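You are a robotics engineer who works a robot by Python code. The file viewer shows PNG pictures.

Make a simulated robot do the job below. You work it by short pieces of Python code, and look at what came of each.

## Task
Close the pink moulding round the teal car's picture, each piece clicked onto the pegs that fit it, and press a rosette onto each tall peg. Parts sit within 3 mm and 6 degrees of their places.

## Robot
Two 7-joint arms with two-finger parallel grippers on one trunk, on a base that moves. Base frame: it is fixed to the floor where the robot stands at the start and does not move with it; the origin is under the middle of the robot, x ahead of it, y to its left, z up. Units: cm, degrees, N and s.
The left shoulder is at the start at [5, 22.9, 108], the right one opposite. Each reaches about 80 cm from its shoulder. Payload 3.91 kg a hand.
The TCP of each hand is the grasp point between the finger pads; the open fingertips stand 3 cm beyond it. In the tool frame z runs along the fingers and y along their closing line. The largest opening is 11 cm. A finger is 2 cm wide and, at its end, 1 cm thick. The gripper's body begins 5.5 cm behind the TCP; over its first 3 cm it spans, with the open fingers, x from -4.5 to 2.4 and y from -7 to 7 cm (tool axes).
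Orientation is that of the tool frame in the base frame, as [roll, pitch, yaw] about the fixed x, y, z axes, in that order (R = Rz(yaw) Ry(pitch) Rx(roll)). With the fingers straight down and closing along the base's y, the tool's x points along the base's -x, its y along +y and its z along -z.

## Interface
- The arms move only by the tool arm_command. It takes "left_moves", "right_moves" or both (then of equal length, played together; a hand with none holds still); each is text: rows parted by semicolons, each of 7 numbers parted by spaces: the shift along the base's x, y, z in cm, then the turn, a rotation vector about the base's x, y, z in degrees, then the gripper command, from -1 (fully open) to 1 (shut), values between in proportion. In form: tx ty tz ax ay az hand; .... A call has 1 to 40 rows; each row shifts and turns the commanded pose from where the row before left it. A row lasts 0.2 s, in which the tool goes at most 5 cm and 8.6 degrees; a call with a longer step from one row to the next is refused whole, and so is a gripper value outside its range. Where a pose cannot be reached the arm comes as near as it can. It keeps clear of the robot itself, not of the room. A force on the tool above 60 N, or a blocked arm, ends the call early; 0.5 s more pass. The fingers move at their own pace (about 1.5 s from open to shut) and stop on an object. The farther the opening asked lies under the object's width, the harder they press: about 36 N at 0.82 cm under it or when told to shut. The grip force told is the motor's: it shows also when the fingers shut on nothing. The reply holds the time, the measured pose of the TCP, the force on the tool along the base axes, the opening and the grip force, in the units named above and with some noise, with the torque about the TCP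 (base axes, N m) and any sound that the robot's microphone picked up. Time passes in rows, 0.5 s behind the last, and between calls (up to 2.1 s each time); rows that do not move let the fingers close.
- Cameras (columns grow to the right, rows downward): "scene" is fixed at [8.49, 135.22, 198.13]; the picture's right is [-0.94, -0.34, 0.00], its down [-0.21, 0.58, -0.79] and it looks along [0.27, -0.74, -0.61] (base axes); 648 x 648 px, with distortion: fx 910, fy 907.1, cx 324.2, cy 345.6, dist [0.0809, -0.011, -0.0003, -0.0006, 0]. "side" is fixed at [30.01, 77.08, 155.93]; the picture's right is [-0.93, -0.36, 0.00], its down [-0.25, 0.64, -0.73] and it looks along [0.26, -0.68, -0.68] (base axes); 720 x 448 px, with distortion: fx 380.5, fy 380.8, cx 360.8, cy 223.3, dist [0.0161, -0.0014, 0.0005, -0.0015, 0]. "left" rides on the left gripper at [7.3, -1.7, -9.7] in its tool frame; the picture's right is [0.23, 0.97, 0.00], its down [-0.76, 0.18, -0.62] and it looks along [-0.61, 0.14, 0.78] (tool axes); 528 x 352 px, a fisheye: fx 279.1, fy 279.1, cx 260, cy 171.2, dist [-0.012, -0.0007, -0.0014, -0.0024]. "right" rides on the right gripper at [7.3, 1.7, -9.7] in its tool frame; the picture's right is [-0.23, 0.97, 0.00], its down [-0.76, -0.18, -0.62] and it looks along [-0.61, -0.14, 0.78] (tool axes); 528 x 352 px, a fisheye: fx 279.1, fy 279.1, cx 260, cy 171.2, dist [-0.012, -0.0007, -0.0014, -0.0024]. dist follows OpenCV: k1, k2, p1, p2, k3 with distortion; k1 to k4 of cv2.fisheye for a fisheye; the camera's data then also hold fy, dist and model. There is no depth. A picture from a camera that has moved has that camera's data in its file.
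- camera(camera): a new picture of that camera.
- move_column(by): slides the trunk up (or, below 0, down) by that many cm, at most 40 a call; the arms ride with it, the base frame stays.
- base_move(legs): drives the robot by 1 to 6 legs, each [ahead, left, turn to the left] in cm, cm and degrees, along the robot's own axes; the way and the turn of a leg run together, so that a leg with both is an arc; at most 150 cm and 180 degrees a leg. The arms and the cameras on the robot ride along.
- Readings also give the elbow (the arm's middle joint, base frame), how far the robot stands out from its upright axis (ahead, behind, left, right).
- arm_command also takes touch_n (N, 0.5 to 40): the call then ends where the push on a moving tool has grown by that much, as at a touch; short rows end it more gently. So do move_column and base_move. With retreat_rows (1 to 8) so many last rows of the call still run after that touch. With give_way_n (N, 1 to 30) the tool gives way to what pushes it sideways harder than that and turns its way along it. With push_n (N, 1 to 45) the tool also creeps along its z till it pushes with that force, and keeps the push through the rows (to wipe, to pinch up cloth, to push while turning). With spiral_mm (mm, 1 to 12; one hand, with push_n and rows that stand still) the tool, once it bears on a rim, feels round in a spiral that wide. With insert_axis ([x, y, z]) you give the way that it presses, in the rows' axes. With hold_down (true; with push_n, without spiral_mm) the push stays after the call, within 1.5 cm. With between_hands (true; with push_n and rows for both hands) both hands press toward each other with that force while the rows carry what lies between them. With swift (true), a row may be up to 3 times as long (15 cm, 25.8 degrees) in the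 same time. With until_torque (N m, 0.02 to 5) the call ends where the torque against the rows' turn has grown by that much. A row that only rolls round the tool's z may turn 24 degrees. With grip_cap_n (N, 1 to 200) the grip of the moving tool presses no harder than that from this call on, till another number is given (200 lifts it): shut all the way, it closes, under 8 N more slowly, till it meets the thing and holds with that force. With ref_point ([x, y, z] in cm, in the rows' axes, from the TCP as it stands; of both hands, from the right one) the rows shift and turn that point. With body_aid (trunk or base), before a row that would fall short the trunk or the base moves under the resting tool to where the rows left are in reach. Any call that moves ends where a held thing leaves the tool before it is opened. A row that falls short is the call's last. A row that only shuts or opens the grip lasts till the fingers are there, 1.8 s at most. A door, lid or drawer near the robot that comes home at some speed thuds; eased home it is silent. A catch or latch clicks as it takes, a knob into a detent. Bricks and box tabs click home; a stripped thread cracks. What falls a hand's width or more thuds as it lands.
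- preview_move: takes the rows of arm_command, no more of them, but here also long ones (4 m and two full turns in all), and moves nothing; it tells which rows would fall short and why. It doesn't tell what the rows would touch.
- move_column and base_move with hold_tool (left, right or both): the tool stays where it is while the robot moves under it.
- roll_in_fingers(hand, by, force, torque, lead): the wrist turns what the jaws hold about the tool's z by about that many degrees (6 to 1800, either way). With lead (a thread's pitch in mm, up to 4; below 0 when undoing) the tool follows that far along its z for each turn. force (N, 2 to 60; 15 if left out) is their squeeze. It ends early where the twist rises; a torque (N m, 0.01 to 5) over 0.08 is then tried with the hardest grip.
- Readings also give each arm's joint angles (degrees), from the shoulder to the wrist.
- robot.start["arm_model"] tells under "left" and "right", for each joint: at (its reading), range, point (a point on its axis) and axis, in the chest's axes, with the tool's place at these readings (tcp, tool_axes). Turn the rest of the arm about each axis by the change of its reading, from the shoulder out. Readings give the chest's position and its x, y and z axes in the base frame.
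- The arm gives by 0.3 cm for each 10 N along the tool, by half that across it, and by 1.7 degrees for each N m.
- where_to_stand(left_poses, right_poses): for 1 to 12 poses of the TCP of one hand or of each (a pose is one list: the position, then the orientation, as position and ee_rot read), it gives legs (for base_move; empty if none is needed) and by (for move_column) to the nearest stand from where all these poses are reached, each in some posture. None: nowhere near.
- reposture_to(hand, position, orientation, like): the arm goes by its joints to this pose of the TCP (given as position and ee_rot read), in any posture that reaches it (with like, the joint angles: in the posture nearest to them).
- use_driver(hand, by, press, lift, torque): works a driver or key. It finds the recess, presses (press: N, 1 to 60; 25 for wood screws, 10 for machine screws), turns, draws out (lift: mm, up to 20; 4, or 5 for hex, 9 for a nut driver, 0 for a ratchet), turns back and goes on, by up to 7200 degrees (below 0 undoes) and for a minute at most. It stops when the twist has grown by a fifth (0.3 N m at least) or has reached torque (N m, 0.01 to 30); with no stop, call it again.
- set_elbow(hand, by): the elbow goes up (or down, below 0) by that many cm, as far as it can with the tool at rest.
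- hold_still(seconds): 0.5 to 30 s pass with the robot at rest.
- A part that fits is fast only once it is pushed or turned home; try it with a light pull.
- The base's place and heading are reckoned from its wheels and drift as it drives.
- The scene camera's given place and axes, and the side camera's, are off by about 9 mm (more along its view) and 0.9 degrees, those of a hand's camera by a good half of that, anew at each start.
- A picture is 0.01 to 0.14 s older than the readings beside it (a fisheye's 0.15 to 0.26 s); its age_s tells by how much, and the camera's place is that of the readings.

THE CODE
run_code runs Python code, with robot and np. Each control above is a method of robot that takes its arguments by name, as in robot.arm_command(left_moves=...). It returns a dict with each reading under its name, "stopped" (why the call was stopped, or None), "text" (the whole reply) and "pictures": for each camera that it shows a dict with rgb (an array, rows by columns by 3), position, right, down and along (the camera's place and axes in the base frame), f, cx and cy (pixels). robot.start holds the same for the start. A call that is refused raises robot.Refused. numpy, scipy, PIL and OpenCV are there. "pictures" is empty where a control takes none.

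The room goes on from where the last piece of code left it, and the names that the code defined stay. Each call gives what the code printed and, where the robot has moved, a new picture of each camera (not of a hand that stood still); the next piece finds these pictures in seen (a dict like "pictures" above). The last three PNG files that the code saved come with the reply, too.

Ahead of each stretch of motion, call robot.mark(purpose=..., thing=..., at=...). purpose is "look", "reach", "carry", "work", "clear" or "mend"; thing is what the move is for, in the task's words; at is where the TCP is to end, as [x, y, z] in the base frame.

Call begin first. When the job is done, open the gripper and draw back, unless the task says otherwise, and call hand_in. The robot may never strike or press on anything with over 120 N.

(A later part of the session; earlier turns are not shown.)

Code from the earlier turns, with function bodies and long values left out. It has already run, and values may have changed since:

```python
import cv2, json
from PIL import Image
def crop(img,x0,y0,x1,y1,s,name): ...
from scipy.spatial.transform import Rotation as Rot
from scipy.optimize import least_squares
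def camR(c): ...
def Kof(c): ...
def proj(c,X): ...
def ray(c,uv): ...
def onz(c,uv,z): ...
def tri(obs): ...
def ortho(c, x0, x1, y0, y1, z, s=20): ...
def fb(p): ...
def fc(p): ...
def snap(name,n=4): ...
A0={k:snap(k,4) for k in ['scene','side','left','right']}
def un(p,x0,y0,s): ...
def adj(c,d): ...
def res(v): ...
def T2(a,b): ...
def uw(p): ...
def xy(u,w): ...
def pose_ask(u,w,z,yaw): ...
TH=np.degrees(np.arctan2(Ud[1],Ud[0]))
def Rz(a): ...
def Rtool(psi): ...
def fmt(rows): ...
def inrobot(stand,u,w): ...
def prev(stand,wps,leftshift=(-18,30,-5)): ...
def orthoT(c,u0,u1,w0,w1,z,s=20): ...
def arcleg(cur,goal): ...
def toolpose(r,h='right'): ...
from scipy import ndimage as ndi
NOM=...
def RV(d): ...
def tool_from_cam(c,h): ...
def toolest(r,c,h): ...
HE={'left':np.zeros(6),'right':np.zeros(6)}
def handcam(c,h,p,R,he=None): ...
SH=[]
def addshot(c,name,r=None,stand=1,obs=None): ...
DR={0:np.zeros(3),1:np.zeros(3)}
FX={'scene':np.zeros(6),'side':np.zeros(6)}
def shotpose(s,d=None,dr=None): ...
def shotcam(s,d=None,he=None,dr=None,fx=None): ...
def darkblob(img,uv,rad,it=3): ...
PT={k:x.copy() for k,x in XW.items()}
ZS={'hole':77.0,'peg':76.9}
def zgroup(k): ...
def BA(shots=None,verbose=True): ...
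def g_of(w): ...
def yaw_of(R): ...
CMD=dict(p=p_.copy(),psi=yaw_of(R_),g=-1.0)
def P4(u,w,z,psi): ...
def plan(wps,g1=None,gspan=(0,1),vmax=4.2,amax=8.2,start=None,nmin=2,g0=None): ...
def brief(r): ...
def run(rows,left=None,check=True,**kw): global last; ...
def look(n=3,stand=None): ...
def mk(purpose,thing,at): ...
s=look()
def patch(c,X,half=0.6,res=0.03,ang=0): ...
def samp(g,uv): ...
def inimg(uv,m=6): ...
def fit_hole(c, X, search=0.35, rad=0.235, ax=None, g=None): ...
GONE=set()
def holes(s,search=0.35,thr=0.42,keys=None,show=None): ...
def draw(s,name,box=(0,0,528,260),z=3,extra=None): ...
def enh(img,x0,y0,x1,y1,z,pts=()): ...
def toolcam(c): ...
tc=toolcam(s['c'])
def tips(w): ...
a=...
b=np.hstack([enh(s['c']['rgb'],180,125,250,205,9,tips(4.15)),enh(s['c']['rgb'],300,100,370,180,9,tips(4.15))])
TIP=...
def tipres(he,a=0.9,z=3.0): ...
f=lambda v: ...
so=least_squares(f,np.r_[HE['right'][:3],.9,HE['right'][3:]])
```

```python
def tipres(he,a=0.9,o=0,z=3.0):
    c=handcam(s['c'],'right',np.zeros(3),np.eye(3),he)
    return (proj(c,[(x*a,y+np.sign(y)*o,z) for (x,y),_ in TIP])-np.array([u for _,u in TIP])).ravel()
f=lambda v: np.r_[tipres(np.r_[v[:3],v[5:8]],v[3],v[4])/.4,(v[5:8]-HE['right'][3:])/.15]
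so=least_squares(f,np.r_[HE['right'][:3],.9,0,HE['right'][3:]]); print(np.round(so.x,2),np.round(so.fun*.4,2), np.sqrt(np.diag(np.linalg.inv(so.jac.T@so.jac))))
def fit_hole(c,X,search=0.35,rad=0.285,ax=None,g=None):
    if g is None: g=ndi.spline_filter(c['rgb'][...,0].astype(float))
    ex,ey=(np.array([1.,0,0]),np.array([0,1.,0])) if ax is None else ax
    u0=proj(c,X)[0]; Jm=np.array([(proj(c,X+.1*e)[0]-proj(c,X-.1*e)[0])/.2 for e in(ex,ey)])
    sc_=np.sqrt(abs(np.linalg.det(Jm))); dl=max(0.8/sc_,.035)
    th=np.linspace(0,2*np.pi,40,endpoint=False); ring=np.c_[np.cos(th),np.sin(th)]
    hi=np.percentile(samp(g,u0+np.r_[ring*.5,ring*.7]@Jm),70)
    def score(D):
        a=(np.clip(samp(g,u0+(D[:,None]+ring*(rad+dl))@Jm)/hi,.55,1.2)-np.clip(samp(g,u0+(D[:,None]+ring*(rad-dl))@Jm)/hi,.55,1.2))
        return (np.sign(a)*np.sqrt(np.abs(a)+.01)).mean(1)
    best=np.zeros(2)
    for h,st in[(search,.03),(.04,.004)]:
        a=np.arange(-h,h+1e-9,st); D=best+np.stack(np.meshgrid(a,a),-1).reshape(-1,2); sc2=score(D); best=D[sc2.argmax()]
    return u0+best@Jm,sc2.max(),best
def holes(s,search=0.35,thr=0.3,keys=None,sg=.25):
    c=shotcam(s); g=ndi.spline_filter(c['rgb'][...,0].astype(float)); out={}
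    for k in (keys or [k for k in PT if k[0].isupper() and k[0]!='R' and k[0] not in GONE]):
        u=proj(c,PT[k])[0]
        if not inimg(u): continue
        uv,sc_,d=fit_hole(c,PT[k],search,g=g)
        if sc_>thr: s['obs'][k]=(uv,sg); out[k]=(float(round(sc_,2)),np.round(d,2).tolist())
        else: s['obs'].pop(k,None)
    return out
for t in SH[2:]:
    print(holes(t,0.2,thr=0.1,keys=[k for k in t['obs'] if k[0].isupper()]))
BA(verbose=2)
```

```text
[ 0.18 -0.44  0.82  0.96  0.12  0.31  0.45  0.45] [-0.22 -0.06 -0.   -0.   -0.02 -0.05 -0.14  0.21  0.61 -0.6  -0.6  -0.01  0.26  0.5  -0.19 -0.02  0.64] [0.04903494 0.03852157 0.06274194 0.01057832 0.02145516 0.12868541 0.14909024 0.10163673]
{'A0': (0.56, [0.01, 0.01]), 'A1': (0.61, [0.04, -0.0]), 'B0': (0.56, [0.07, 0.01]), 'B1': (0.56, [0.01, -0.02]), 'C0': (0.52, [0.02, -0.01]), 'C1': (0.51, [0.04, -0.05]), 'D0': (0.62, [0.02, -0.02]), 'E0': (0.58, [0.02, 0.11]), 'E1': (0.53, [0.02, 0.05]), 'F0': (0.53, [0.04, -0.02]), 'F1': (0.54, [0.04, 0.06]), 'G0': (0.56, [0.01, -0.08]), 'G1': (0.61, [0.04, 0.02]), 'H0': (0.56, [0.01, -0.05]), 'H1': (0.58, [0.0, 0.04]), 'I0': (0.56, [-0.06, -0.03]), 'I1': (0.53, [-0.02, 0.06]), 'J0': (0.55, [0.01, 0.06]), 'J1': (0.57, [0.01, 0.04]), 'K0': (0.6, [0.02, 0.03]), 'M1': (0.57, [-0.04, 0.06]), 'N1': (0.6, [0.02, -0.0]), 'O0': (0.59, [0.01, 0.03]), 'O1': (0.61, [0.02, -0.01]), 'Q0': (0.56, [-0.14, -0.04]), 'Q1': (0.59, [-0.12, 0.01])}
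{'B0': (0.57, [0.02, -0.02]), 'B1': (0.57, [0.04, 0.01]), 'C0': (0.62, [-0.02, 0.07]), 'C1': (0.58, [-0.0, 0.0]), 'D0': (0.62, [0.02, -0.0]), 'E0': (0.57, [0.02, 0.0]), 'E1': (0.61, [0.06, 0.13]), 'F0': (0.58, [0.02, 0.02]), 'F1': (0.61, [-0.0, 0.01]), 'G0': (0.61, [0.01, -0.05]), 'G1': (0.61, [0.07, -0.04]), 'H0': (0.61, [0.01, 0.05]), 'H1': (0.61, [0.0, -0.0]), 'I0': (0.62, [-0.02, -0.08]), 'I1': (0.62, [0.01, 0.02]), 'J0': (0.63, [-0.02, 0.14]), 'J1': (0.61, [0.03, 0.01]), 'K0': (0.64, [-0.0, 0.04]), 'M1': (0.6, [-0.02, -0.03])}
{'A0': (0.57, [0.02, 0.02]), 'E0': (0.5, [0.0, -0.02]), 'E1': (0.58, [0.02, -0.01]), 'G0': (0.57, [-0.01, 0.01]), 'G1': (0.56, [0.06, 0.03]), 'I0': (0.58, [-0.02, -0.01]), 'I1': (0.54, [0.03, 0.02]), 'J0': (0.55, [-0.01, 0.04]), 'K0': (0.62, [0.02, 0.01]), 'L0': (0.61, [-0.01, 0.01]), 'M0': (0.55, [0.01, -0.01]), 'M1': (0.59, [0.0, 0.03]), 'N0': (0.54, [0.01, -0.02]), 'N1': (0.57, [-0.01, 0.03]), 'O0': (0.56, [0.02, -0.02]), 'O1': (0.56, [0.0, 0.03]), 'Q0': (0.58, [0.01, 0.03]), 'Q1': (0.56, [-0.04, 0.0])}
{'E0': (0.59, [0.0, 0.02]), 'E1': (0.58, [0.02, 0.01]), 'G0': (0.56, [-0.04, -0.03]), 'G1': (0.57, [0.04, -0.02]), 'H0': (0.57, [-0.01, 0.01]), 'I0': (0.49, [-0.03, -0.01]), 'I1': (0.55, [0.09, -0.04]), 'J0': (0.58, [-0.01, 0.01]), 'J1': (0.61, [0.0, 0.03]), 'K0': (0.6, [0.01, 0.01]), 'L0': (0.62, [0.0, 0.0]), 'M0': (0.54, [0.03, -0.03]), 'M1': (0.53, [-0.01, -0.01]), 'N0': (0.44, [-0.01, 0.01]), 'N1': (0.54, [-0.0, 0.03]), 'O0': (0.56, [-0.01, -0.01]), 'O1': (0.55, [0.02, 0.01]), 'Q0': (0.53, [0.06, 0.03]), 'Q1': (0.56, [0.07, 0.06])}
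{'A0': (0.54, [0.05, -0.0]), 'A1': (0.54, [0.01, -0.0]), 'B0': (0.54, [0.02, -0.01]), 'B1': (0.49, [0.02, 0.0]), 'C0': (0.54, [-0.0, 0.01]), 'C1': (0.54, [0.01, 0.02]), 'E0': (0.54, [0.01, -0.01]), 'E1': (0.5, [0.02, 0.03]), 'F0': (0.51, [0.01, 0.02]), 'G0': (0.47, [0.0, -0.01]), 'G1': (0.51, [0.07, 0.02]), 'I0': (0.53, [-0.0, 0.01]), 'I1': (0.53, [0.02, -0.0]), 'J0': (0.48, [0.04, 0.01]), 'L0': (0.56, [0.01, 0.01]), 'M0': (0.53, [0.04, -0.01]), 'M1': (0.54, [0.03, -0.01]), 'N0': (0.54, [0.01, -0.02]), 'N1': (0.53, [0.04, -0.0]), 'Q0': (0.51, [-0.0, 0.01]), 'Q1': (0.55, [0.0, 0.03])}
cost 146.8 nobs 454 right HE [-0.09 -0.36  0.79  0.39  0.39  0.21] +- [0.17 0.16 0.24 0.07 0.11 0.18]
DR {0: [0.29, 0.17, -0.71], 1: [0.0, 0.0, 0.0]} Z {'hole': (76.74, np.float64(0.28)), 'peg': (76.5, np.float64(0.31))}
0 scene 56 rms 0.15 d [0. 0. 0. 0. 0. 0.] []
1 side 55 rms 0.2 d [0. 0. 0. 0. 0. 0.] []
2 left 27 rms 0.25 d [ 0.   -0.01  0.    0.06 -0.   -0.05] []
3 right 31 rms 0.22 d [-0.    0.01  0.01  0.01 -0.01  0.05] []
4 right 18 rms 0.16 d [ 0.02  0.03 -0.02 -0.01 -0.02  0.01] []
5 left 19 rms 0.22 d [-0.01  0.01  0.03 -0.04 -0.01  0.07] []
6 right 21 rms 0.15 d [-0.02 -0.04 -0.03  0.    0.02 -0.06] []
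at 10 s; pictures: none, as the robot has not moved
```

```python
BASRC='''
def BA(shots=None,verbose=True,its=5):
    shots=SH if shots is None else shots
    names=sorted(k for k in PT if sum(k in s['obs'] for s in shots)>=(1 if zgroup(k) else 2)); ni={k:i for i,k in enumerate(names)}
    zs=list(ZS); sts=[k for k in DR if k!=1]
    o={}; n=0
    for key,m in [('left',6),('right',6),('scene',6),('side',6)]+[(('dr',k),3) for k in sts]+[(('z',k),1) for k in zs]+[(('s',i),6) for i in range(len(shots))]+[('X',3*len(names))]:
        o[key]=slice(n,n+m); n+=m
    v0=np.zeros(n)
    for h in HE: v0[o[h]]=HE[h]
    for h in FX: v0[o[h]]=FX[h]
    for k in sts: v0[o['dr',k]]=DR[k]
    for k in zs: v0[o['z',k]]=ZS[k]
    for i,s in enumerate(shots): v0[o['s',i]]=s['d']
    v0[o['X']]=np.array([PT[k] for k in names]).ravel()
    pre=[]
    for s in shots:
        ks=[k for k in s['obs'] if k in ni]; pre.append((np.array([ni[k] for k in ks],int),np.array([s['obs'][k][0] for k in ks]).reshape(-1,2),np.array([s['obs'][k][1] for k in ks]),ks))
    def shotres(v,i):
        s=shots[i]; ii,uv,sg,_=pre[i]; X=v[o['X']].reshape(-1,3)
        if len(ii)==0: return np.zeros(0)
        c=shotcam(s,v[o['s',i]],v[o[s['name']]],v[o['dr',s['stand']]] if s['stand']!=1 else np.zeros(3),v[o[s['name']]])
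        return ((proj(c,X[ii])-uv)/sg[:,None]).ravel()
    L=[];b=[]
    def pr(idx,co,sg,val=0): row=np.zeros(n); row[idx]=np.array(co)/sg; L.append(row); b.append(val/sg)
    for h in HE:
        for j in range(6): pr([o[h].start+j],[1],.35)
    for j,(val,sg) in enumerate(HEP): pr([o['right'].start+j],[1],sg,val)
    for h in FX:
        for j in range(6): pr([o[h].start+j],[1],.8 if j<3 else .7)
    for k in sts:
        for j in range(3): pr([o['dr',k].start+j],[1],1.0)
    for i in range(len(shots)):
        for j in range(6): pr([o['s',i].start+j],[1],SGP if j<3 else SGR)
    for k in names:
        g=zgroup(k)
        if g: pr([o['X'].start+3*ni[k]+2,o['z',g].start],[1,-1],.02)
    for k in zs: pr([o['z',k].start],[1],5,ZS[k])
    L=np.array(L);b=np.array(b); v=v0.copy(); LL=L.T@L
    for it in range(its):
        H=LL.copy(); g=L.T@(L@v-b); cost=((L@v-b)**2).sum()
        for i,s in enumerate(shots):
            ii=pre[i][0]
            if len(ii)==0: continue
            r0=shotres(v,i); J=np.zeros((len(r0),n))
            cols=list(range(n))[o[s['name']]]
            if s['name'] in NOM:
                cols+=list(range(n))[o['s',i]]
                if s['stand']!=1: cols+=list(range(n))[o['dr',s['stand']]]
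            for j in cols:
                w=v.copy(); w[j]+=1e-5; J[:,j]=(shotres(w,i)-r0)/1e-5
            for a in range(3):
                w=v.copy(); w[o['X'].start+3*ii+a]+=1e-5; dd=(shotres(w,i)-r0)/1e-5
                J[np.arange(len(r0)),np.repeat(o['X'].start+3*ii+a,2)]=dd
            wt=np.minimum(1,2.0/np.maximum(np.abs(r0),1e-9)) if it>0 else np.ones(len(r0))
            H+=J.T@(J*wt[:,None]); g+=J.T@(r0*wt); cost+=(wt*r0**2).sum()
        v-=np.linalg.solve(H+1e-9*np.eye(n),g)
    C=np.sqrt(np.diag(np.linalg.inv(H)))
    for h in HE: HE[h]=v[o[h]].copy()
    for h in FX: FX[h]=v[o[h]].copy()
    for k in sts: DR[k]=v[o['dr',k]].copy()
    for k in zs: ZS[k]=float(v[o['z',k]][0])
    for i,s in enumerate(shots): s['d']=v[o['s',i]].copy()
    for k,x in zip(names,v[o['X']].reshape(-1,3)): PT[k]=x.copy()
    if verbose:
        print('cost',round(cost,1),'nobs',sum(2*len(p[0]) for p in pre),'right HE',np.round(HE['right'],2),'+-',np.round(C[o['right']],2))
        print('DR',{k:np.round(x,2).tolist() for k,x in DR.items()},'Z',{k:(round(ZS[k],2),float(round(C[o['z',k]][0],2))) for k in zs})
        for i,s in enumerate(shots):
            if len(pre[i][0])==0: continue
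            e=shotres(v,i).reshape(-1,2)*pre[i][2][:,None]; m=np.hypot(*e.T)
            if verbose>1 or i>=len(shots)-2: print(i,s['name'],len(m),'rms',round(np.sqrt((m**2).mean()),2),'d',np.round(s['d'],2),[(pre[i][3][j],float(round(m[j],1))) for j in range(len(m)) if m[j]>3*pre[i][2][j]+.2])
'''
exec(BASRC); HEP=[(.15,.07),(-.44,.05),(.82,.08)]; SGP=.075; SGR=.08
BA()
s=SH[6]; c=shotcam(s)
def height(c,top,bot,z):
    X=onz(c,top,z)[0]; hs=np.linspace(0,4,401); e=np.linalg.norm(proj(c,X-np.outer(hs,[0,0,1]))-bot,axis=1); return hs[e.argmin()],round(e.min(),2)
crop(c['rgb'],370,5,510,125,10,'a.png')
Image.fromarray(orthoT(c,9,26,-1,30,ZS['hole']-.1,45)).save('b.png')
print(PT['L0'],PT['D0'],PT['K0'],PT['dot'])
```

```text
cost 149.5 nobs 454 right HE [ 0.11 -0.43  0.82  0.37  0.37  0.21] +- [0.06 0.05 0.08 0.07 0.11 0.17]
DR {0: [0.33, 0.0, -0.71], 1: [0.0, 0.0, 0.0]} Z {'hole': (76.66, 0.14), 'peg': (76.44, 0.19)}
5 left 19 rms 0.22 d [-0.03  0.02  0.03 -0.05  0.    0.08] []
6 right 21 rms 0.16 d [ 0.03 -0.05 -0.04 -0.01  0.02 -0.07] []
[55.48719689 38.30792137 76.74840237] [48.0042065  11.05663165 76.66787002] [41.45233217 30.93031085 76.74814895] [44.09645386  5.07989609 74.82191138]
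at 10 s; pictures: a.png, b.png
```

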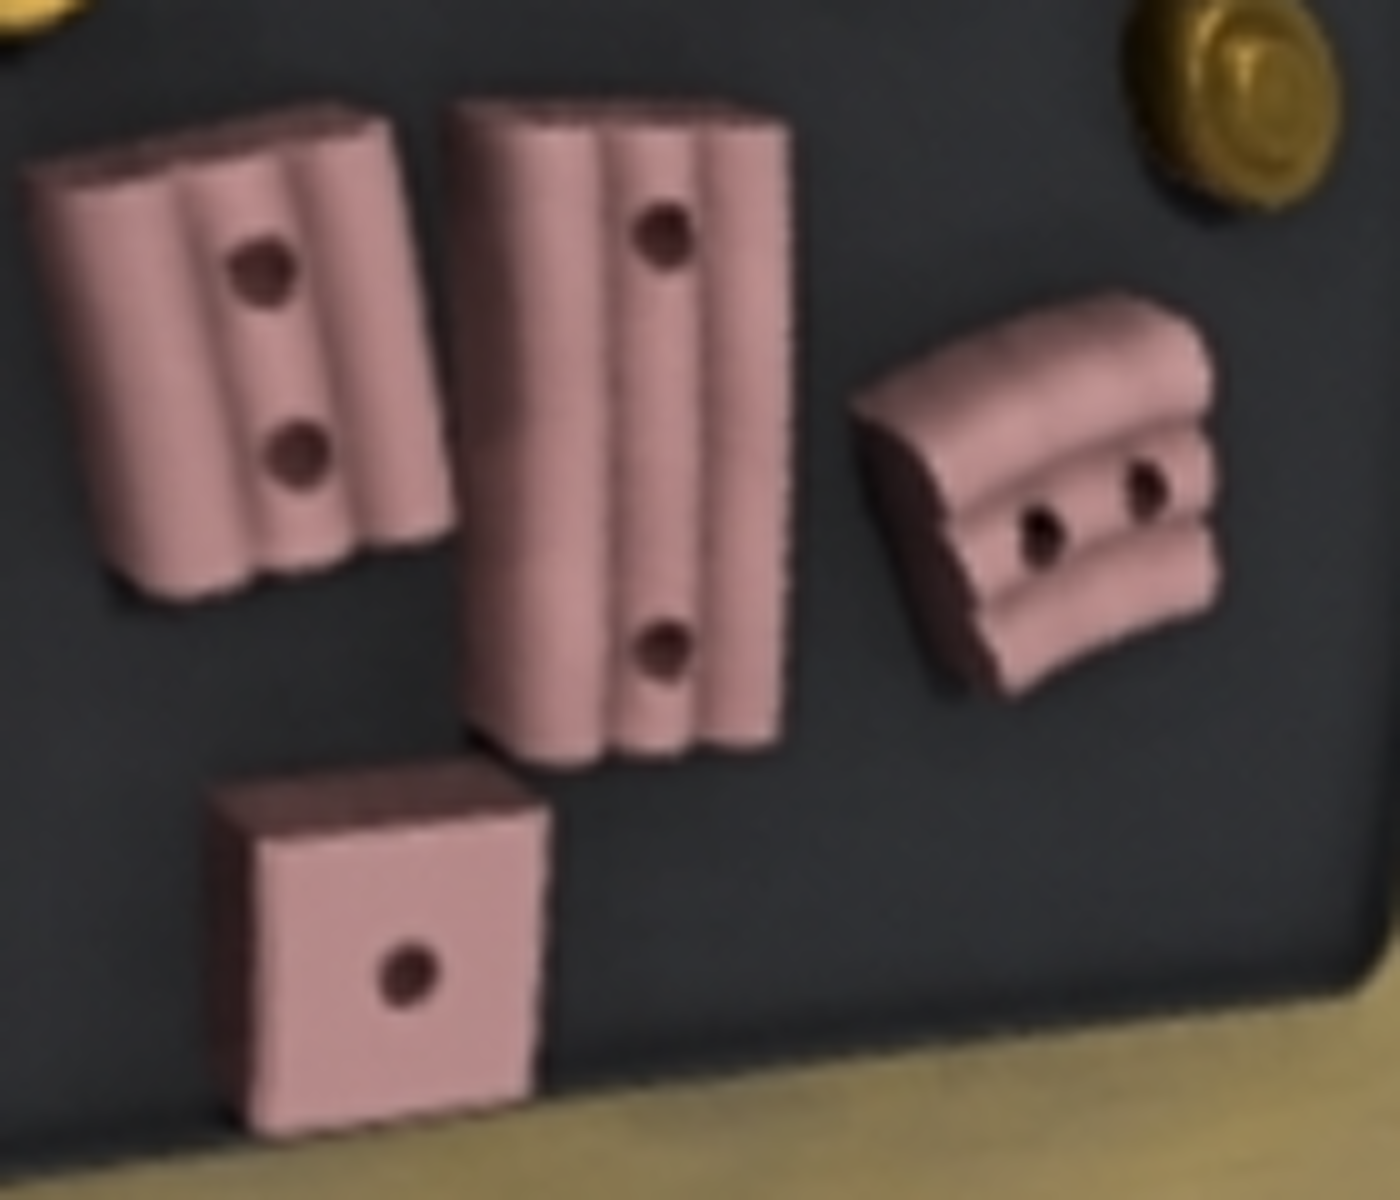

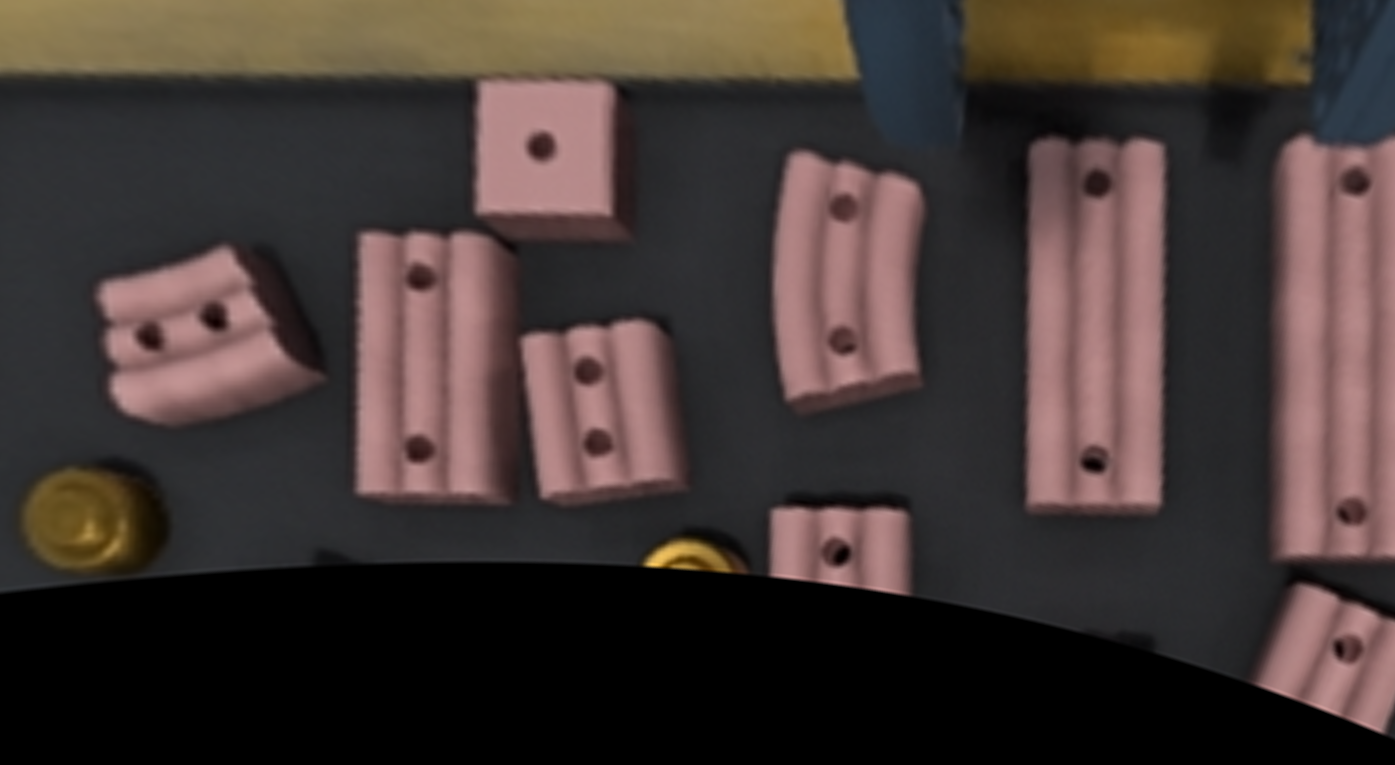

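```python
print(height(c,un((257,840),370,5,10),un((207,793),370,5,10),76.75),height(c,un((550,805),370,5,10),un((490,757),370,5,10),76.75))
def pair(k,flip=False):
    a,b=PT[k+'0'],PT[k+'1']; d=a-b; ang=np.degrees(np.arctan2(d[1],d[0]))
    return (a+b)/2,ang
m,ang=pair('G'); print(m,ang,np.r_[CMD['p'],CMD['psi']],shotpose(s)[0],yaw_of(shotpose(s)[1]))
print(Rot.from_matrix(shotpose(s)[1]@Rtool(CMD['psi']).T).as_rotvec(degrees=True))
```

```text
(np.float64(1.1300000000000001), np.float64(0.06)) (np.float64(1.19), np.float64(0.01))
[55.8852827  25.49901642 76.65725819] 18.587040003138572 [55.64593222 25.58185881 89.00018289 18.75574627] [55.60554103 25.54869479 88.94791401] 18.96312230205389
[-0.28411107  0.16223153  0.20783885]
at 10 s; pictures: none, as the robot has not moved
```

```python
def actual(s):
    p,R=shotpose(s); y=yaw_of(R); y+=360*round((s['cmd']['psi']-y)/360); return np.r_[p,y]
def cmd4(d=None): d=d or CMD; return np.r_[d['p'],d['psi']]
def near(a,ref): return a+360*round((ref-a)/360)
err=actual(s)-cmd4()
T=np.r_[m[:2],78.85,ang]-err
rows=plan([np.r_[T[:2],84,T[3]],T],vmax=2.5)
print(np.round(rows,2))
run(rows); s=look(); print(holes(s)); BA(); draw(s,'a.png')
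def intool(s,X): p,R=shotpose(s); return (np.array(X)-p)@R
print(intool(s,[PT['G0'],PT['G1']]),actual(s)-cmd4())
```

```text
[[ 0.05 -0.01 -0.61  0.    0.   -0.07  0.24]
 [ 0.12 -0.02 -1.49  0.    0.   -0.15  0.24]
 [ 0.11 -0.02 -2.28  0.    0.   -0.14  0.24]
 [ 0.01 -0.   -2.29  0.    0.   -0.01  0.24]
 [ 0.    0.   -1.86  0.    0.    0.    0.24]
 [ 0.    0.   -1.14  0.    0.    0.    0.24]
 [ 0.    0.   -0.43  0.    0.    0.    0.24]]
time_s 11.7 | position [55.84, 25.54, 78.93] | ee_rot [-179.9, -0.3, -161.4] | ft_force [0.7, -0.8, -0.2] | wrist_torque [-0.03, 0.0, 0.01] | grip_width 4.15 | finger_force 0.1 | joint angles [82.8, 17.6, -99.2, 93.5, -97.5, 79.2, -69.1] | elbow [73.16, 1.68, 104.03]
   > right joints allow a turn about the tool's z of: [240.0, -100.0]
   > stops so far: 1
{'A0': (0.55, [0.08, 0.1]), 'C0': (0.45, [0.06, 0.1]), 'C1': (0.46, [0.07, 0.1]), 'E1': (0.42, [0.07, 0.06]), 'F0': (0.42, [0.08, 0.04]), 'G0': (0.42, [0.05, 0.07]), 'G1': (0.34, [0.04, 0.1]), 'I0': (0.38, [0.04, 0.05]), 'I1': (0.5, [0.07, 0.04]), 'J0': (0.39, [0.07, 0.07]), 'L0': (0.56, [0.02, 0.01]), 'M0': (0.47, [0.08, 0.0]), 'M1': (0.44, [0.08, -0.0]), 'N0': (0.52, [0.06, 0.01]), 'N1': (0.47, [0.08, -0.01])}
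cost 168.3 nobs 484 right HE [ 0.12 -0.44  0.82  0.34  0.33  0.24] +- [0.06 0.05 0.08 0.06 0.09 0.17]
DR {0: [0.31, 0.01, -0.71], 1: [0.0, 0.0, 0.0]} Z {'hole': (76.64, 0.11), 'peg': (76.41, 0.17)}
6 right 21 rms 0.2 d [ 0.05 -0.02 -0.05 -0.03  0.02 -0.06] []
7 right 15 rms 0.17 d [-0.05 -0.04  0.02  0.06  0.   -0.01] []
[[-3.08446652  0.00556599  2.37079686]
 [ 3.04766108  0.03148426  2.39648416]] [-0.01302355 -0.00953027  0.11322382  0.23479409]
at 12 s; pictures: scene, right, side, a.png
```

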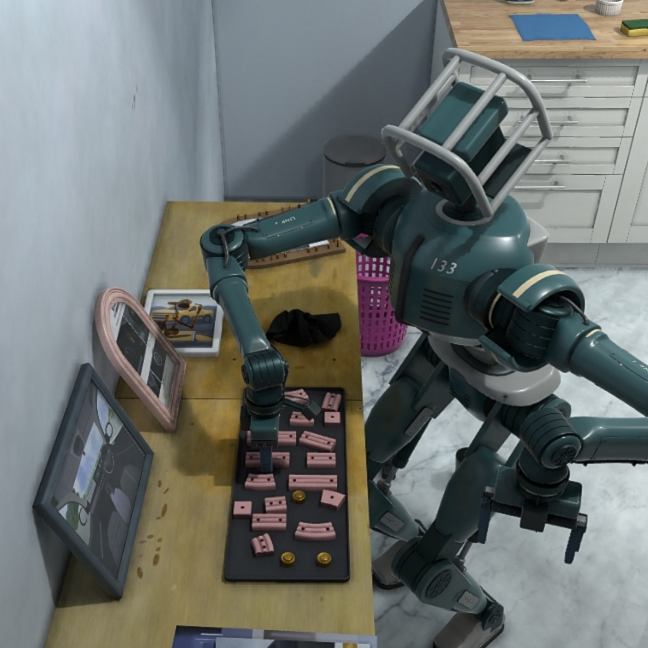

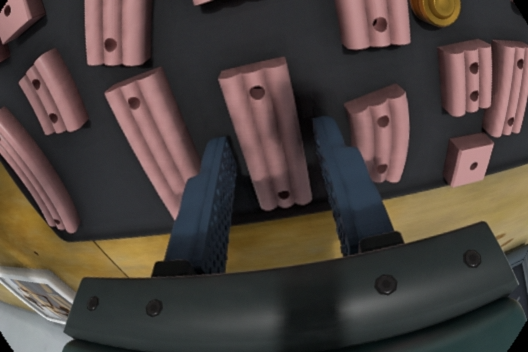

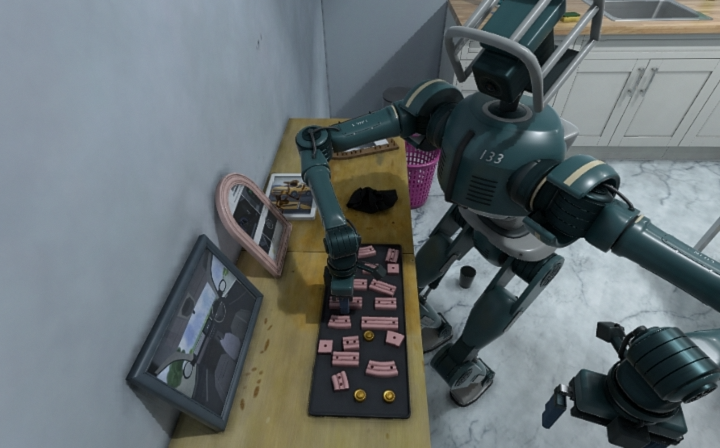

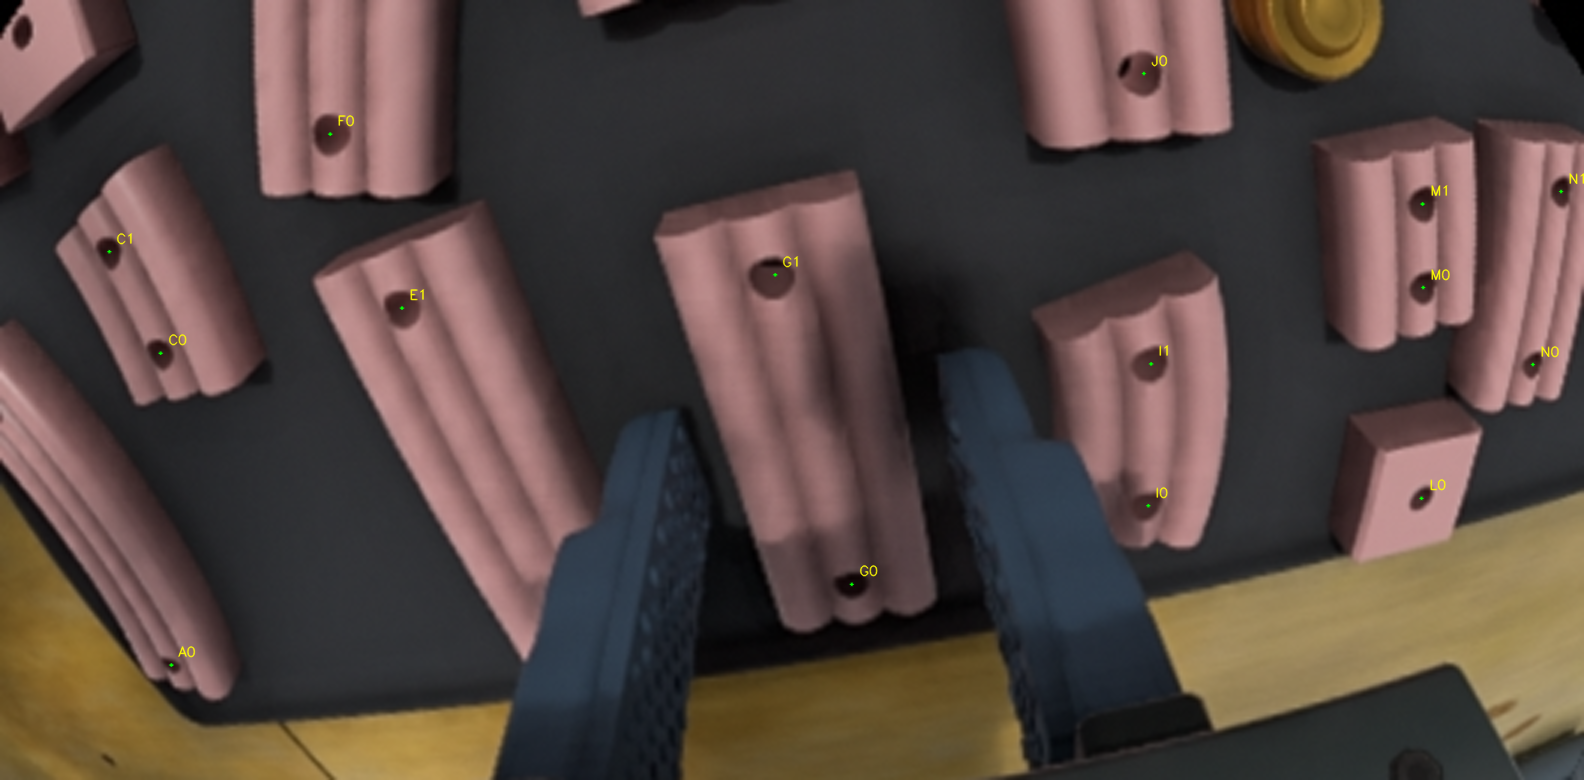

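```python
def fit_hole2(c,X,search=0.35,ax=None,g=None,rad=0.3):
    if g is None: g=ndi.spline_filter(c['rgb'][...,0].astype(float))
    uv,sc0,d=fit_hole(c,X,search,rad,ax,g)
    ex,ey=(np.array([1.,0,0]),np.array([0,1.,0])) if ax is None else ax
    th=np.linspace(0,2*np.pi,48,endpoint=False); ring=np.c_[np.cos(th),np.sin(th)]; rr=np.linspace(.12,.48,73); R_=rad; rms=0
    u0=proj(c,X)[0]; Jm=np.array([(proj(c,X+.1*e)[0]-proj(c,X-.1*e)[0])/.2 for e in(ex,ey)]); sc_=np.sqrt(abs(np.linalg.det(Jm)))
    if sc_<9: return uv,sc0,d,R_
    for it in range(2):
        q=d+ring[:,None,:]*rr[None,:,None]; W=X+q[...,:1]*ex+q[...,1:]*ey
        I=samp(g,proj(c,W.reshape(-1,3)).reshape(48,-1,2)); pts=[]
        for j in range(48):
            out=I[j][(rr>R_+.06)&(rr<R_+.16)].max(); inn=max(np.median(I[j][(rr>R_-.13)&(rr<R_-.06)]),.5*out)
            if out-inn<10: continue
            k=np.where((I[j][:-1]<(out+inn)/2)&(I[j][1:]>=(out+inn)/2))[0]
            if len(k): k=k[np.abs(rr[k]-R_).argmin()]; pts.append(d+ring[j]*(rr[k]+.0025))
        if len(pts)<20: return uv,sc0*.5,d,R_
        pts=np.array(pts); so=least_squares(lambda v:np.r_[np.linalg.norm(pts-v[:2],axis=1)-v[2],(v[2]-rad)*1.],np.r_[d,R_],loss='soft_l1',f_scale=.015); d=so.x[:2]; R_=np.clip(so.x[2],.26,.33)
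    return proj(c,X+d[0]*ex+d[1]*ey)[0],sc0,d,so.x[2]
def holes(s,search=0.35,thr=0.28,keys=None,sg=.25):
    c=shotcam(s); g=ndi.spline_filter(c['rgb'][...,0].astype(float)); out={}
    for k in (keys or [k for k in PT if k[0].isupper() and k[0]!='R' and k[0] not in GONE]):
        u=proj(c,PT[k])[0]
        if not inimg(u,9): continue
        uv,sc_,d,R_=fit_hole2(c,PT[k],search,g=g)
        if sc_>thr: s['obs'][k]=(uv,sg); out[k]=(float(round(sc_,2)),np.round(d,2).tolist(),float(round(R_,2)))
        else: s['obs'].pop(k,None)
    return out
print(holes(SH[6],.15));print(holes(SH[7],.15)); BA()
print(intool(s,[PT['G0'],PT['G1']]))
rows=[[0,0,-.3,0,0,0,CMD['g']],[0,0,0,0,0,0,1]]
run(rows); sg_=look()
def inhand(s,k,guess,z):
    c=toolcam(s['c']); out=[]
    for X in guess:
        X=np.array([X[0],X[1],z]); uv,sc_,d,R_=fit_hole2(c,X,.45); out.append(X+np.r_[d,0]); print(k,np.round(out[-1],3),round(sc_,2),round(R_,2),np.round(uv,2))
    return np.array(out)
GONE.add('G'); print(holes(sg_,.3)); BA()
z=intool(sg_,[PT['G0'],PT['G1']])[:,2].mean(); hh=inhand(sg_,'G',[(-3.07,0),(3.07,0)],z); print(np.linalg.norm(hh[0]-hh[1]),np.linalg.norm(PT['G0']-PT['G1']))
draw(sg_,'a.png',extra=proj(toolcam(sg_['c']),hh))
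```

```text
{'A0': (0.55, [0.03, -0.02], 0.3), 'A1': (0.57, [0.01, -0.0], 0.3), 'B0': (0.54, [-0.0, -0.0], 0.3), 'B1': (0.52, [0.01, 0.01], 0.33), 'C0': (0.54, [0.0, -0.01], 0.3), 'C1': (0.56, [0.01, 0.01], 0.31), 'E0': (0.57, [0.01, -0.01], 0.33), 'E1': (0.53, [0.01, 0.01], 0.32), 'F0': (0.54, [-0.0, 0.02], 0.32), 'G0': (0.49, [0.0, 0.01], 0.32), 'G1': (0.54, [0.03, -0.01], 0.32), 'I0': (0.55, [-0.0, -0.01], 0.31), 'I1': (0.55, [0.0, -0.01], 0.32), 'L0': (0.59, [-0.0, -0.0], 0.33), 'M0': (0.56, [0.0, 0.01], 0.31), 'M1': (0.57, [0.01, 0.0], 0.31), 'N0': (0.57, [-0.0, -0.01], 0.31), 'N1': (0.57, [0.01, 0.0], 0.32), 'Q0': (0.53, [-0.01, 0.01], 0.3), 'Q1': (0.56, [-0.02, 0.03], 0.3)}
{'A0': (0.55, [0.01, 0.01], 0.3), 'C0': (0.51, [0.0, 0.01], 0.32), 'C1': (0.51, [0.01, 0.01], 0.32), 'E1': (0.51, [0.02, -0.01], 0.32), 'F0': (0.51, [0.01, -0.0], 0.32), 'G0': (0.47, [0.02, 0.0], 0.33), 'G1': (0.45, [0.04, -0.03], 0.33), 'I0': (0.39, [0.0, -0.02], 0.31), 'I1': (0.54, [0.02, -0.01], 0.32), 'J0': (0.43, [0.01, -0.04], 0.33), 'L0': (0.59, [-0.01, 0.0], 0.33), 'M0': (0.52, [0.01, 0.0], 0.32), 'M1': (0.52, [0.01, -0.01], 0.32), 'N0': (0.56, [0.01, 0.01], 0.32)}
cost 154.4 nobs 484 right HE [ 0.12 -0.44  0.82  0.37  0.35  0.25] +- [0.06 0.05 0.08 0.06 0.09 0.17]
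DR {0: [0.32, 0.02, -0.71], 1: [0.0, 0.0, 0.0]} Z {'hole': (76.64, 0.11), 'peg': (76.4, 0.17)}
6 right 21 rms 0.13 d [ 0.05 -0.02 -0.05 -0.02  0.01 -0.06] []
7 right 15 rms 0.11 d [-0.05 -0.03  0.02  0.01  0.02 -0.04] []
[[-3.08833791 -0.00976271  2.36652488]
 [ 3.03043347 -0.01599511  2.39210241]]
time_s 12.7 | position [55.94, 25.49, 78.56] | ee_rot [-179.8, -0.3, -161.4] | ft_force [-0.1, -0.8, -0.1] | wrist_torque [-0.01, 0.0, 0.0] | grip_width 2.86 | finger_force 36.0 | joint angles [82.5, 17.5, -99.4, 93.4, -97.7, 78.9, -69.2] | elbow [73.07, 2.1, 103.92]
   > right joints allow a turn about the tool's z of: [240.0, -100.0]
   > stops so far: 1
{'A0': (0.55, [0.34, -0.23], 0.3), 'C0': (0.44, [0.17, -0.16], 0.32), 'C1': (0.45, [0.13, -0.18], 0.33), 'E0': (0.37, [0.26, -0.08], 0.3), 'E1': (0.47, [0.16, -0.07], 0.33), 'F0': (0.47, [0.11, -0.08], 0.33), 'I0': (0.46, [0.2, 0.14], 0.31), 'I1': (0.54, [0.16, 0.12], 0.33), 'J0': (0.42, [0.09, 0.1], 0.33), 'L0': (0.6, [0.18, 0.25], 0.33), 'M0': (0.51, [0.12, 0.21], 0.33), 'M1': (0.5, [0.1, 0.19], 0.33), 'N0': (0.5, [0.14, 0.27], 0.33)}
cost 163.7 nobs 510 right HE [ 0.12 -0.44  0.82  0.37  0.33  0.27] +- [0.06 0.05 0.08 0.06 0.09 0.17]
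DR {0: [0.35, 0.1, -0.72], 1: [0.0, 0.0, 0.0]} Z {'hole': (76.72, 0.1), 'peg': (76.49, 0.16)}
7 right 15 rms 0.09 d [-0.03 -0.03  0.08  0.    0.02 -0.04] []
8 right 13 rms 0.12 d [-0.05 -0.02 -0.11  0.01  0.01  0.02] []
G [-3.117  0.027  1.869] 0.48 0.33 [284.6  200.83]
G [3.031 0.017 1.869] 0.44 0.33 [257.37  96.37]
6.147234206879332 6.107032521343909
at 13 s; pictures: scene, right, side, a.png
```

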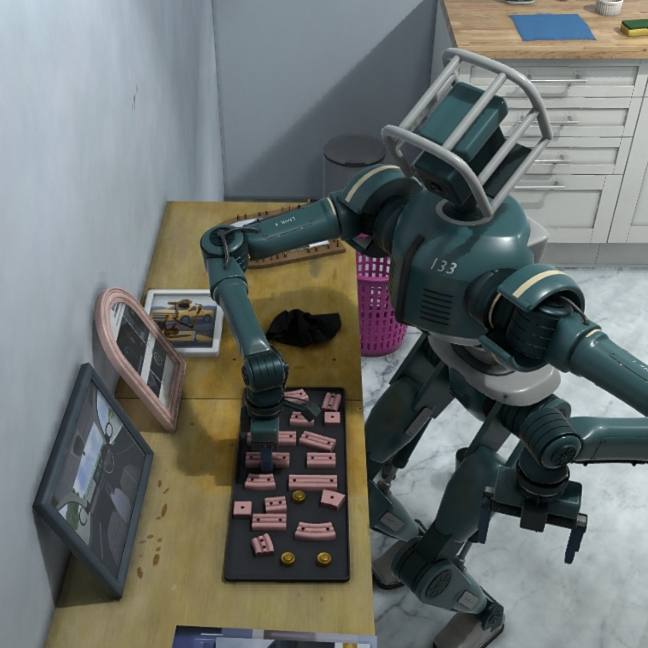

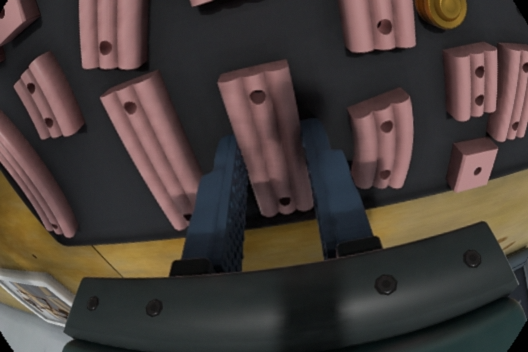

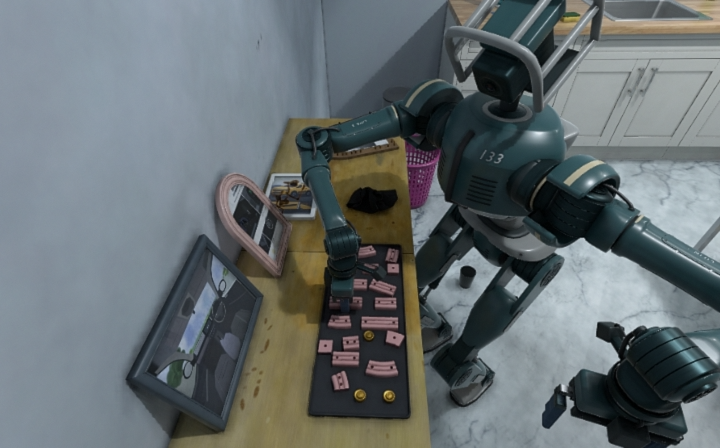

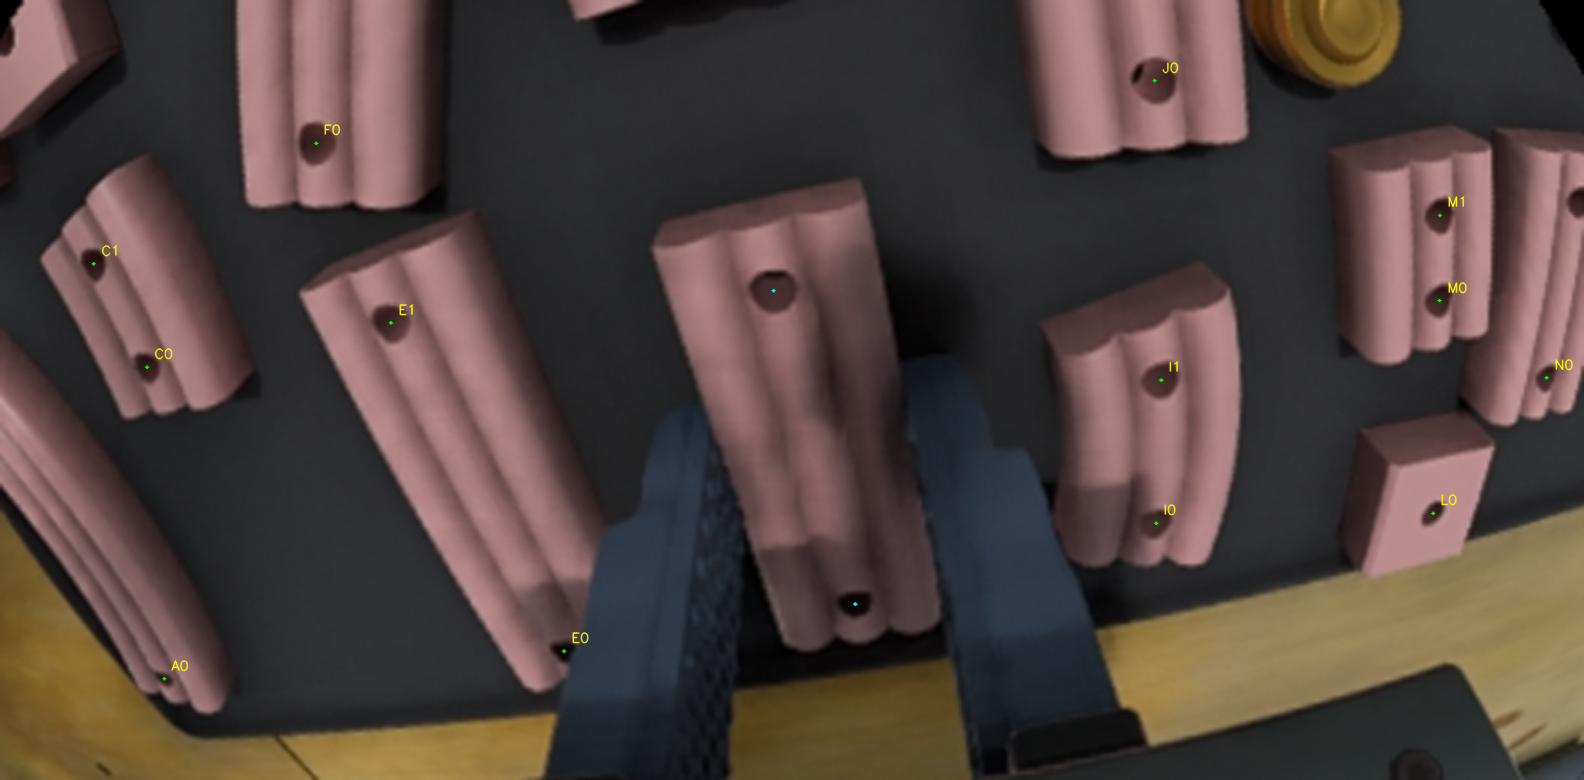

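```python
BASRC=BASRC.replace("SGP if j<3 else SGR)","(SGP if j<3 else SGR)*shots[i].get('sg',1))"); exec(BASRC)
SH[6]['sg']=2.5; SH[7]['sg']=3; SH[8]['obs'].pop('E0'); BA()
HAND=dict(k='G',h=hh.copy())
def still(n=1,g=None): return [[0,0,0,0,0,0,CMD['g'] if g is None else g]]*n
tgt=(PT['p20']+PT['p21'])/2; print(uw(tgt))
up=cmd4()+[0,0,4,0]
rows=plan([up,P4(23,-10,89,-30),P4(25,-38,92,-100),P4(20,-60,93,-145)]); print(len(rows))
full=rows+plan([np.r_[tgt[:2],84,-161+TH]],start=P4(20,-60,93,-145))
print(robot.preview_move(right_moves=fmt(full))['text'])
mk('carry','long straight moulding piece',np.r_[tgt[:2],79])
run(rows+still(2)); s=look()
crop(s['c']['rgb'],0,0,528,280,3,'a.png')
```

```text
cost 155.5 nobs 508 right HE [ 0.13 -0.44  0.82  0.35  0.32  0.25] +- [0.06 0.05 0.08 0.07 0.1  0.17]
DR {0: [0.38, 0.14, -0.74], 1: [0.0, 0.0, 0.0]} Z {'hole': (76.79, 0.11), 'peg': (76.56, 0.17)}
7 right 15 rms 0.09 d [-0.01 -0.05  0.13 -0.01  0.05 -0.09] []
8 right 12 rms 0.08 d [-0.03 -0.05 -0.06  0.01  0.01 -0.02] []
[ 14.46605476 -64.82617698]
22
every row is in reach
time_s 17.6 | position [78.65, -36.08, 93.19] | ee_rot [179.7, 0.0, 54.4] | ft_force [0.6, -0.7, -1.1] | wrist_torque [0.01, -0.01, 0.02] | grip_width 2.86 | finger_force 36.0 | joint angles [92.7, 141.0, -83.2, 117.1, -88.3, 98.5, -26.1] | elbow [51.58, -48.64, 107.71]
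   > right_mean force: [0.07, -0.34, -0.76]
   > right joints allow a turn about the tool's z of: [200.0, -140.0]
   > stops so far: 1
   chest [27.59, -7.29, 108.57]
at 18 s; pictures: scene, right, side, a.png
```

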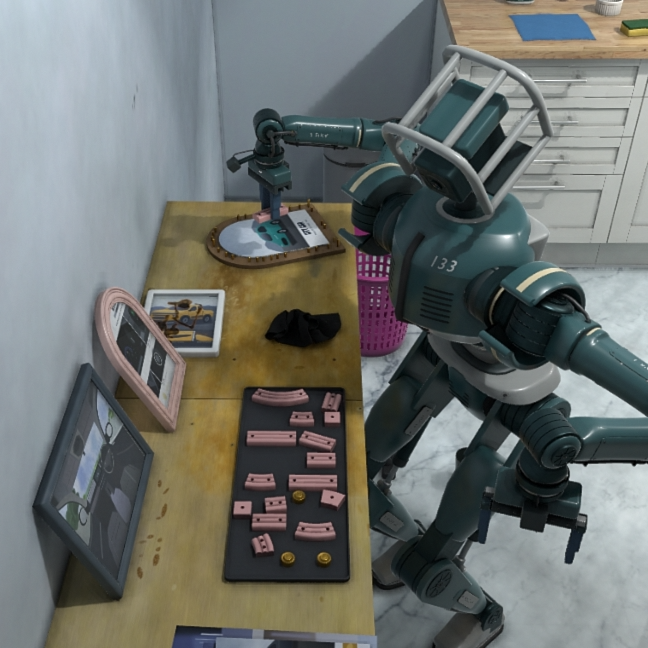

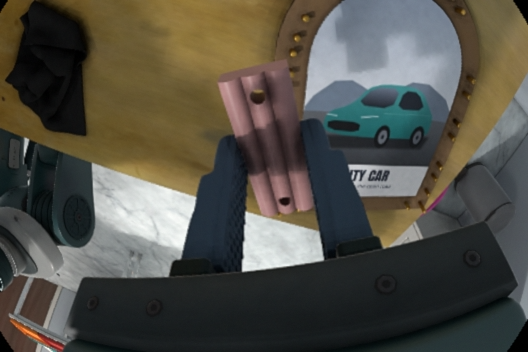

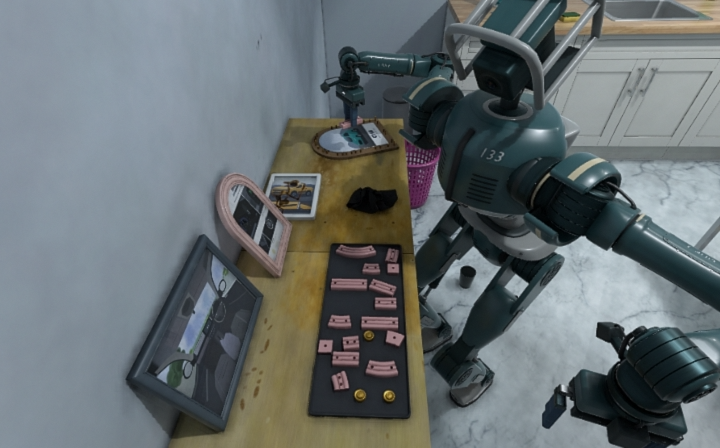

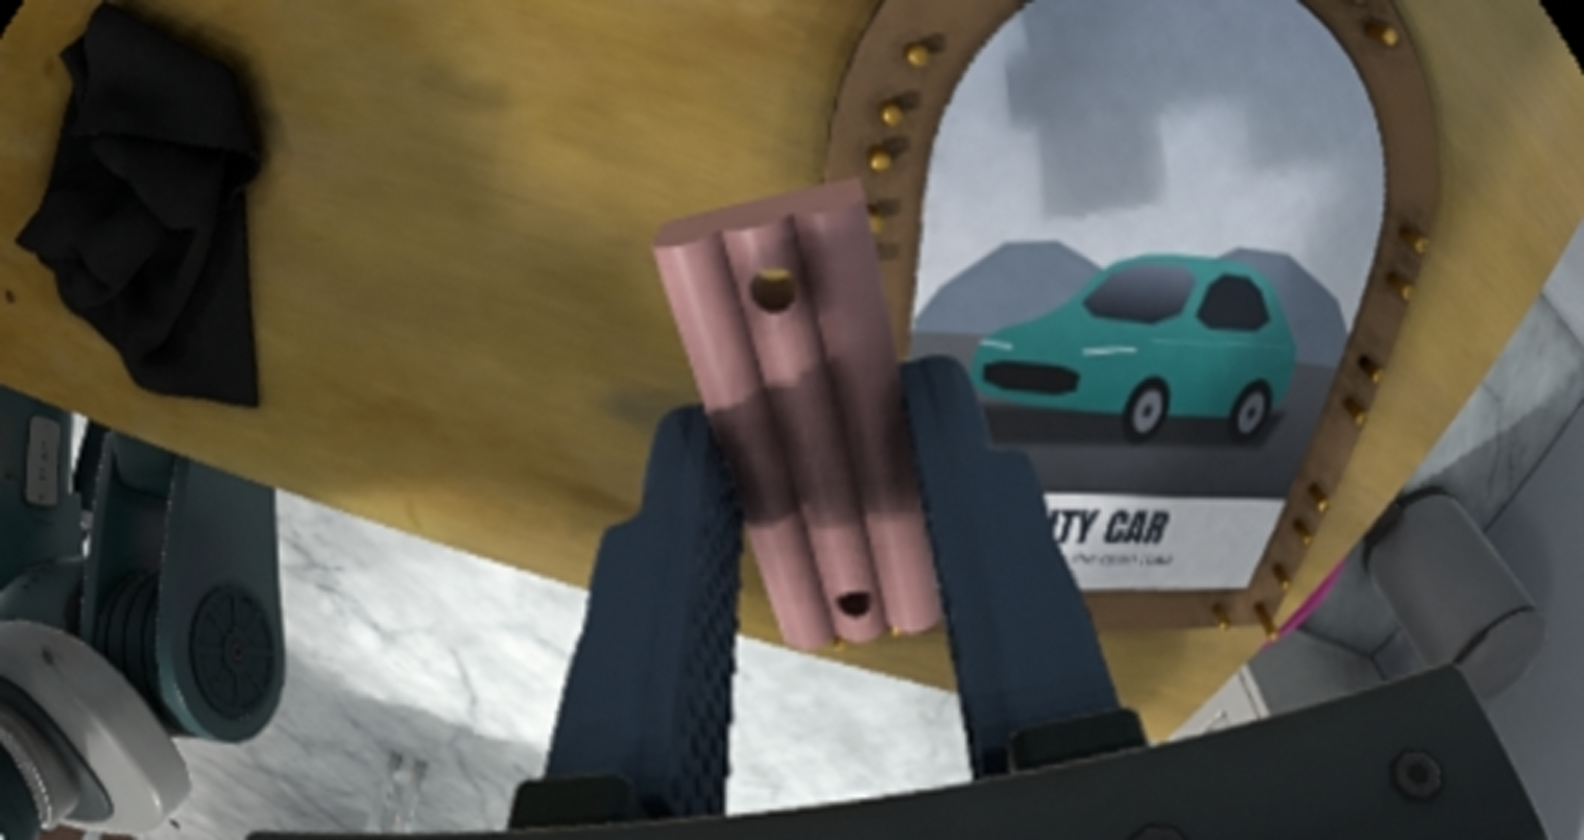

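```python
c=shotcam(s)
def zoom(img,x0,y0,x1,y1,z,pts=(),gain=1.5):
    c=cv2.resize(img[y0:y1,x0:x1],None,fx=z,fy=z,interpolation=cv2.INTER_CUBIC)
    c=np.clip(c*float(gain),0,255).astype(np.uint8)
    for uv in pts: cv2.circle(c,(int((uv[0]-x0+.5)*z-.5),int((uv[1]-y0+.5)*z-.5)),2,(0,255,255),-1)
    return c
pp=proj(c,[PT[k] for k in PT if k[0]=='p'])
Image.fromarray(np.hstack([zoom(c['rgb'],275,0,325,100,10,pp),zoom(c['rgb'],435,50,495,150,10,pp),zoom(c['rgb'],395,125,455,225,10,pp)])).save('a.png')
Image.fromarray(orthoT(c,0,40,-92,-56,76.0,30)).save('b.png')
sc1=snap('scene',4); crop(sc1['rgb'],195,190,360,280,8,'c.png')
print(inhand(s,'G',HAND['h'],HAND['h'][0,2]))
```

```text
G [-3.112  0.015  1.869] 0.42 0.33 [284.23 200.85]
G [ 2.973 -0.011  1.869] 0.47 0.3 [256.92  97.85]
[[-3.1120344   0.01502993  1.86920654]
 [ 2.97253281 -0.01141803  1.86920654]]
at 18 s; pictures: a.png, b.png, c.png
```

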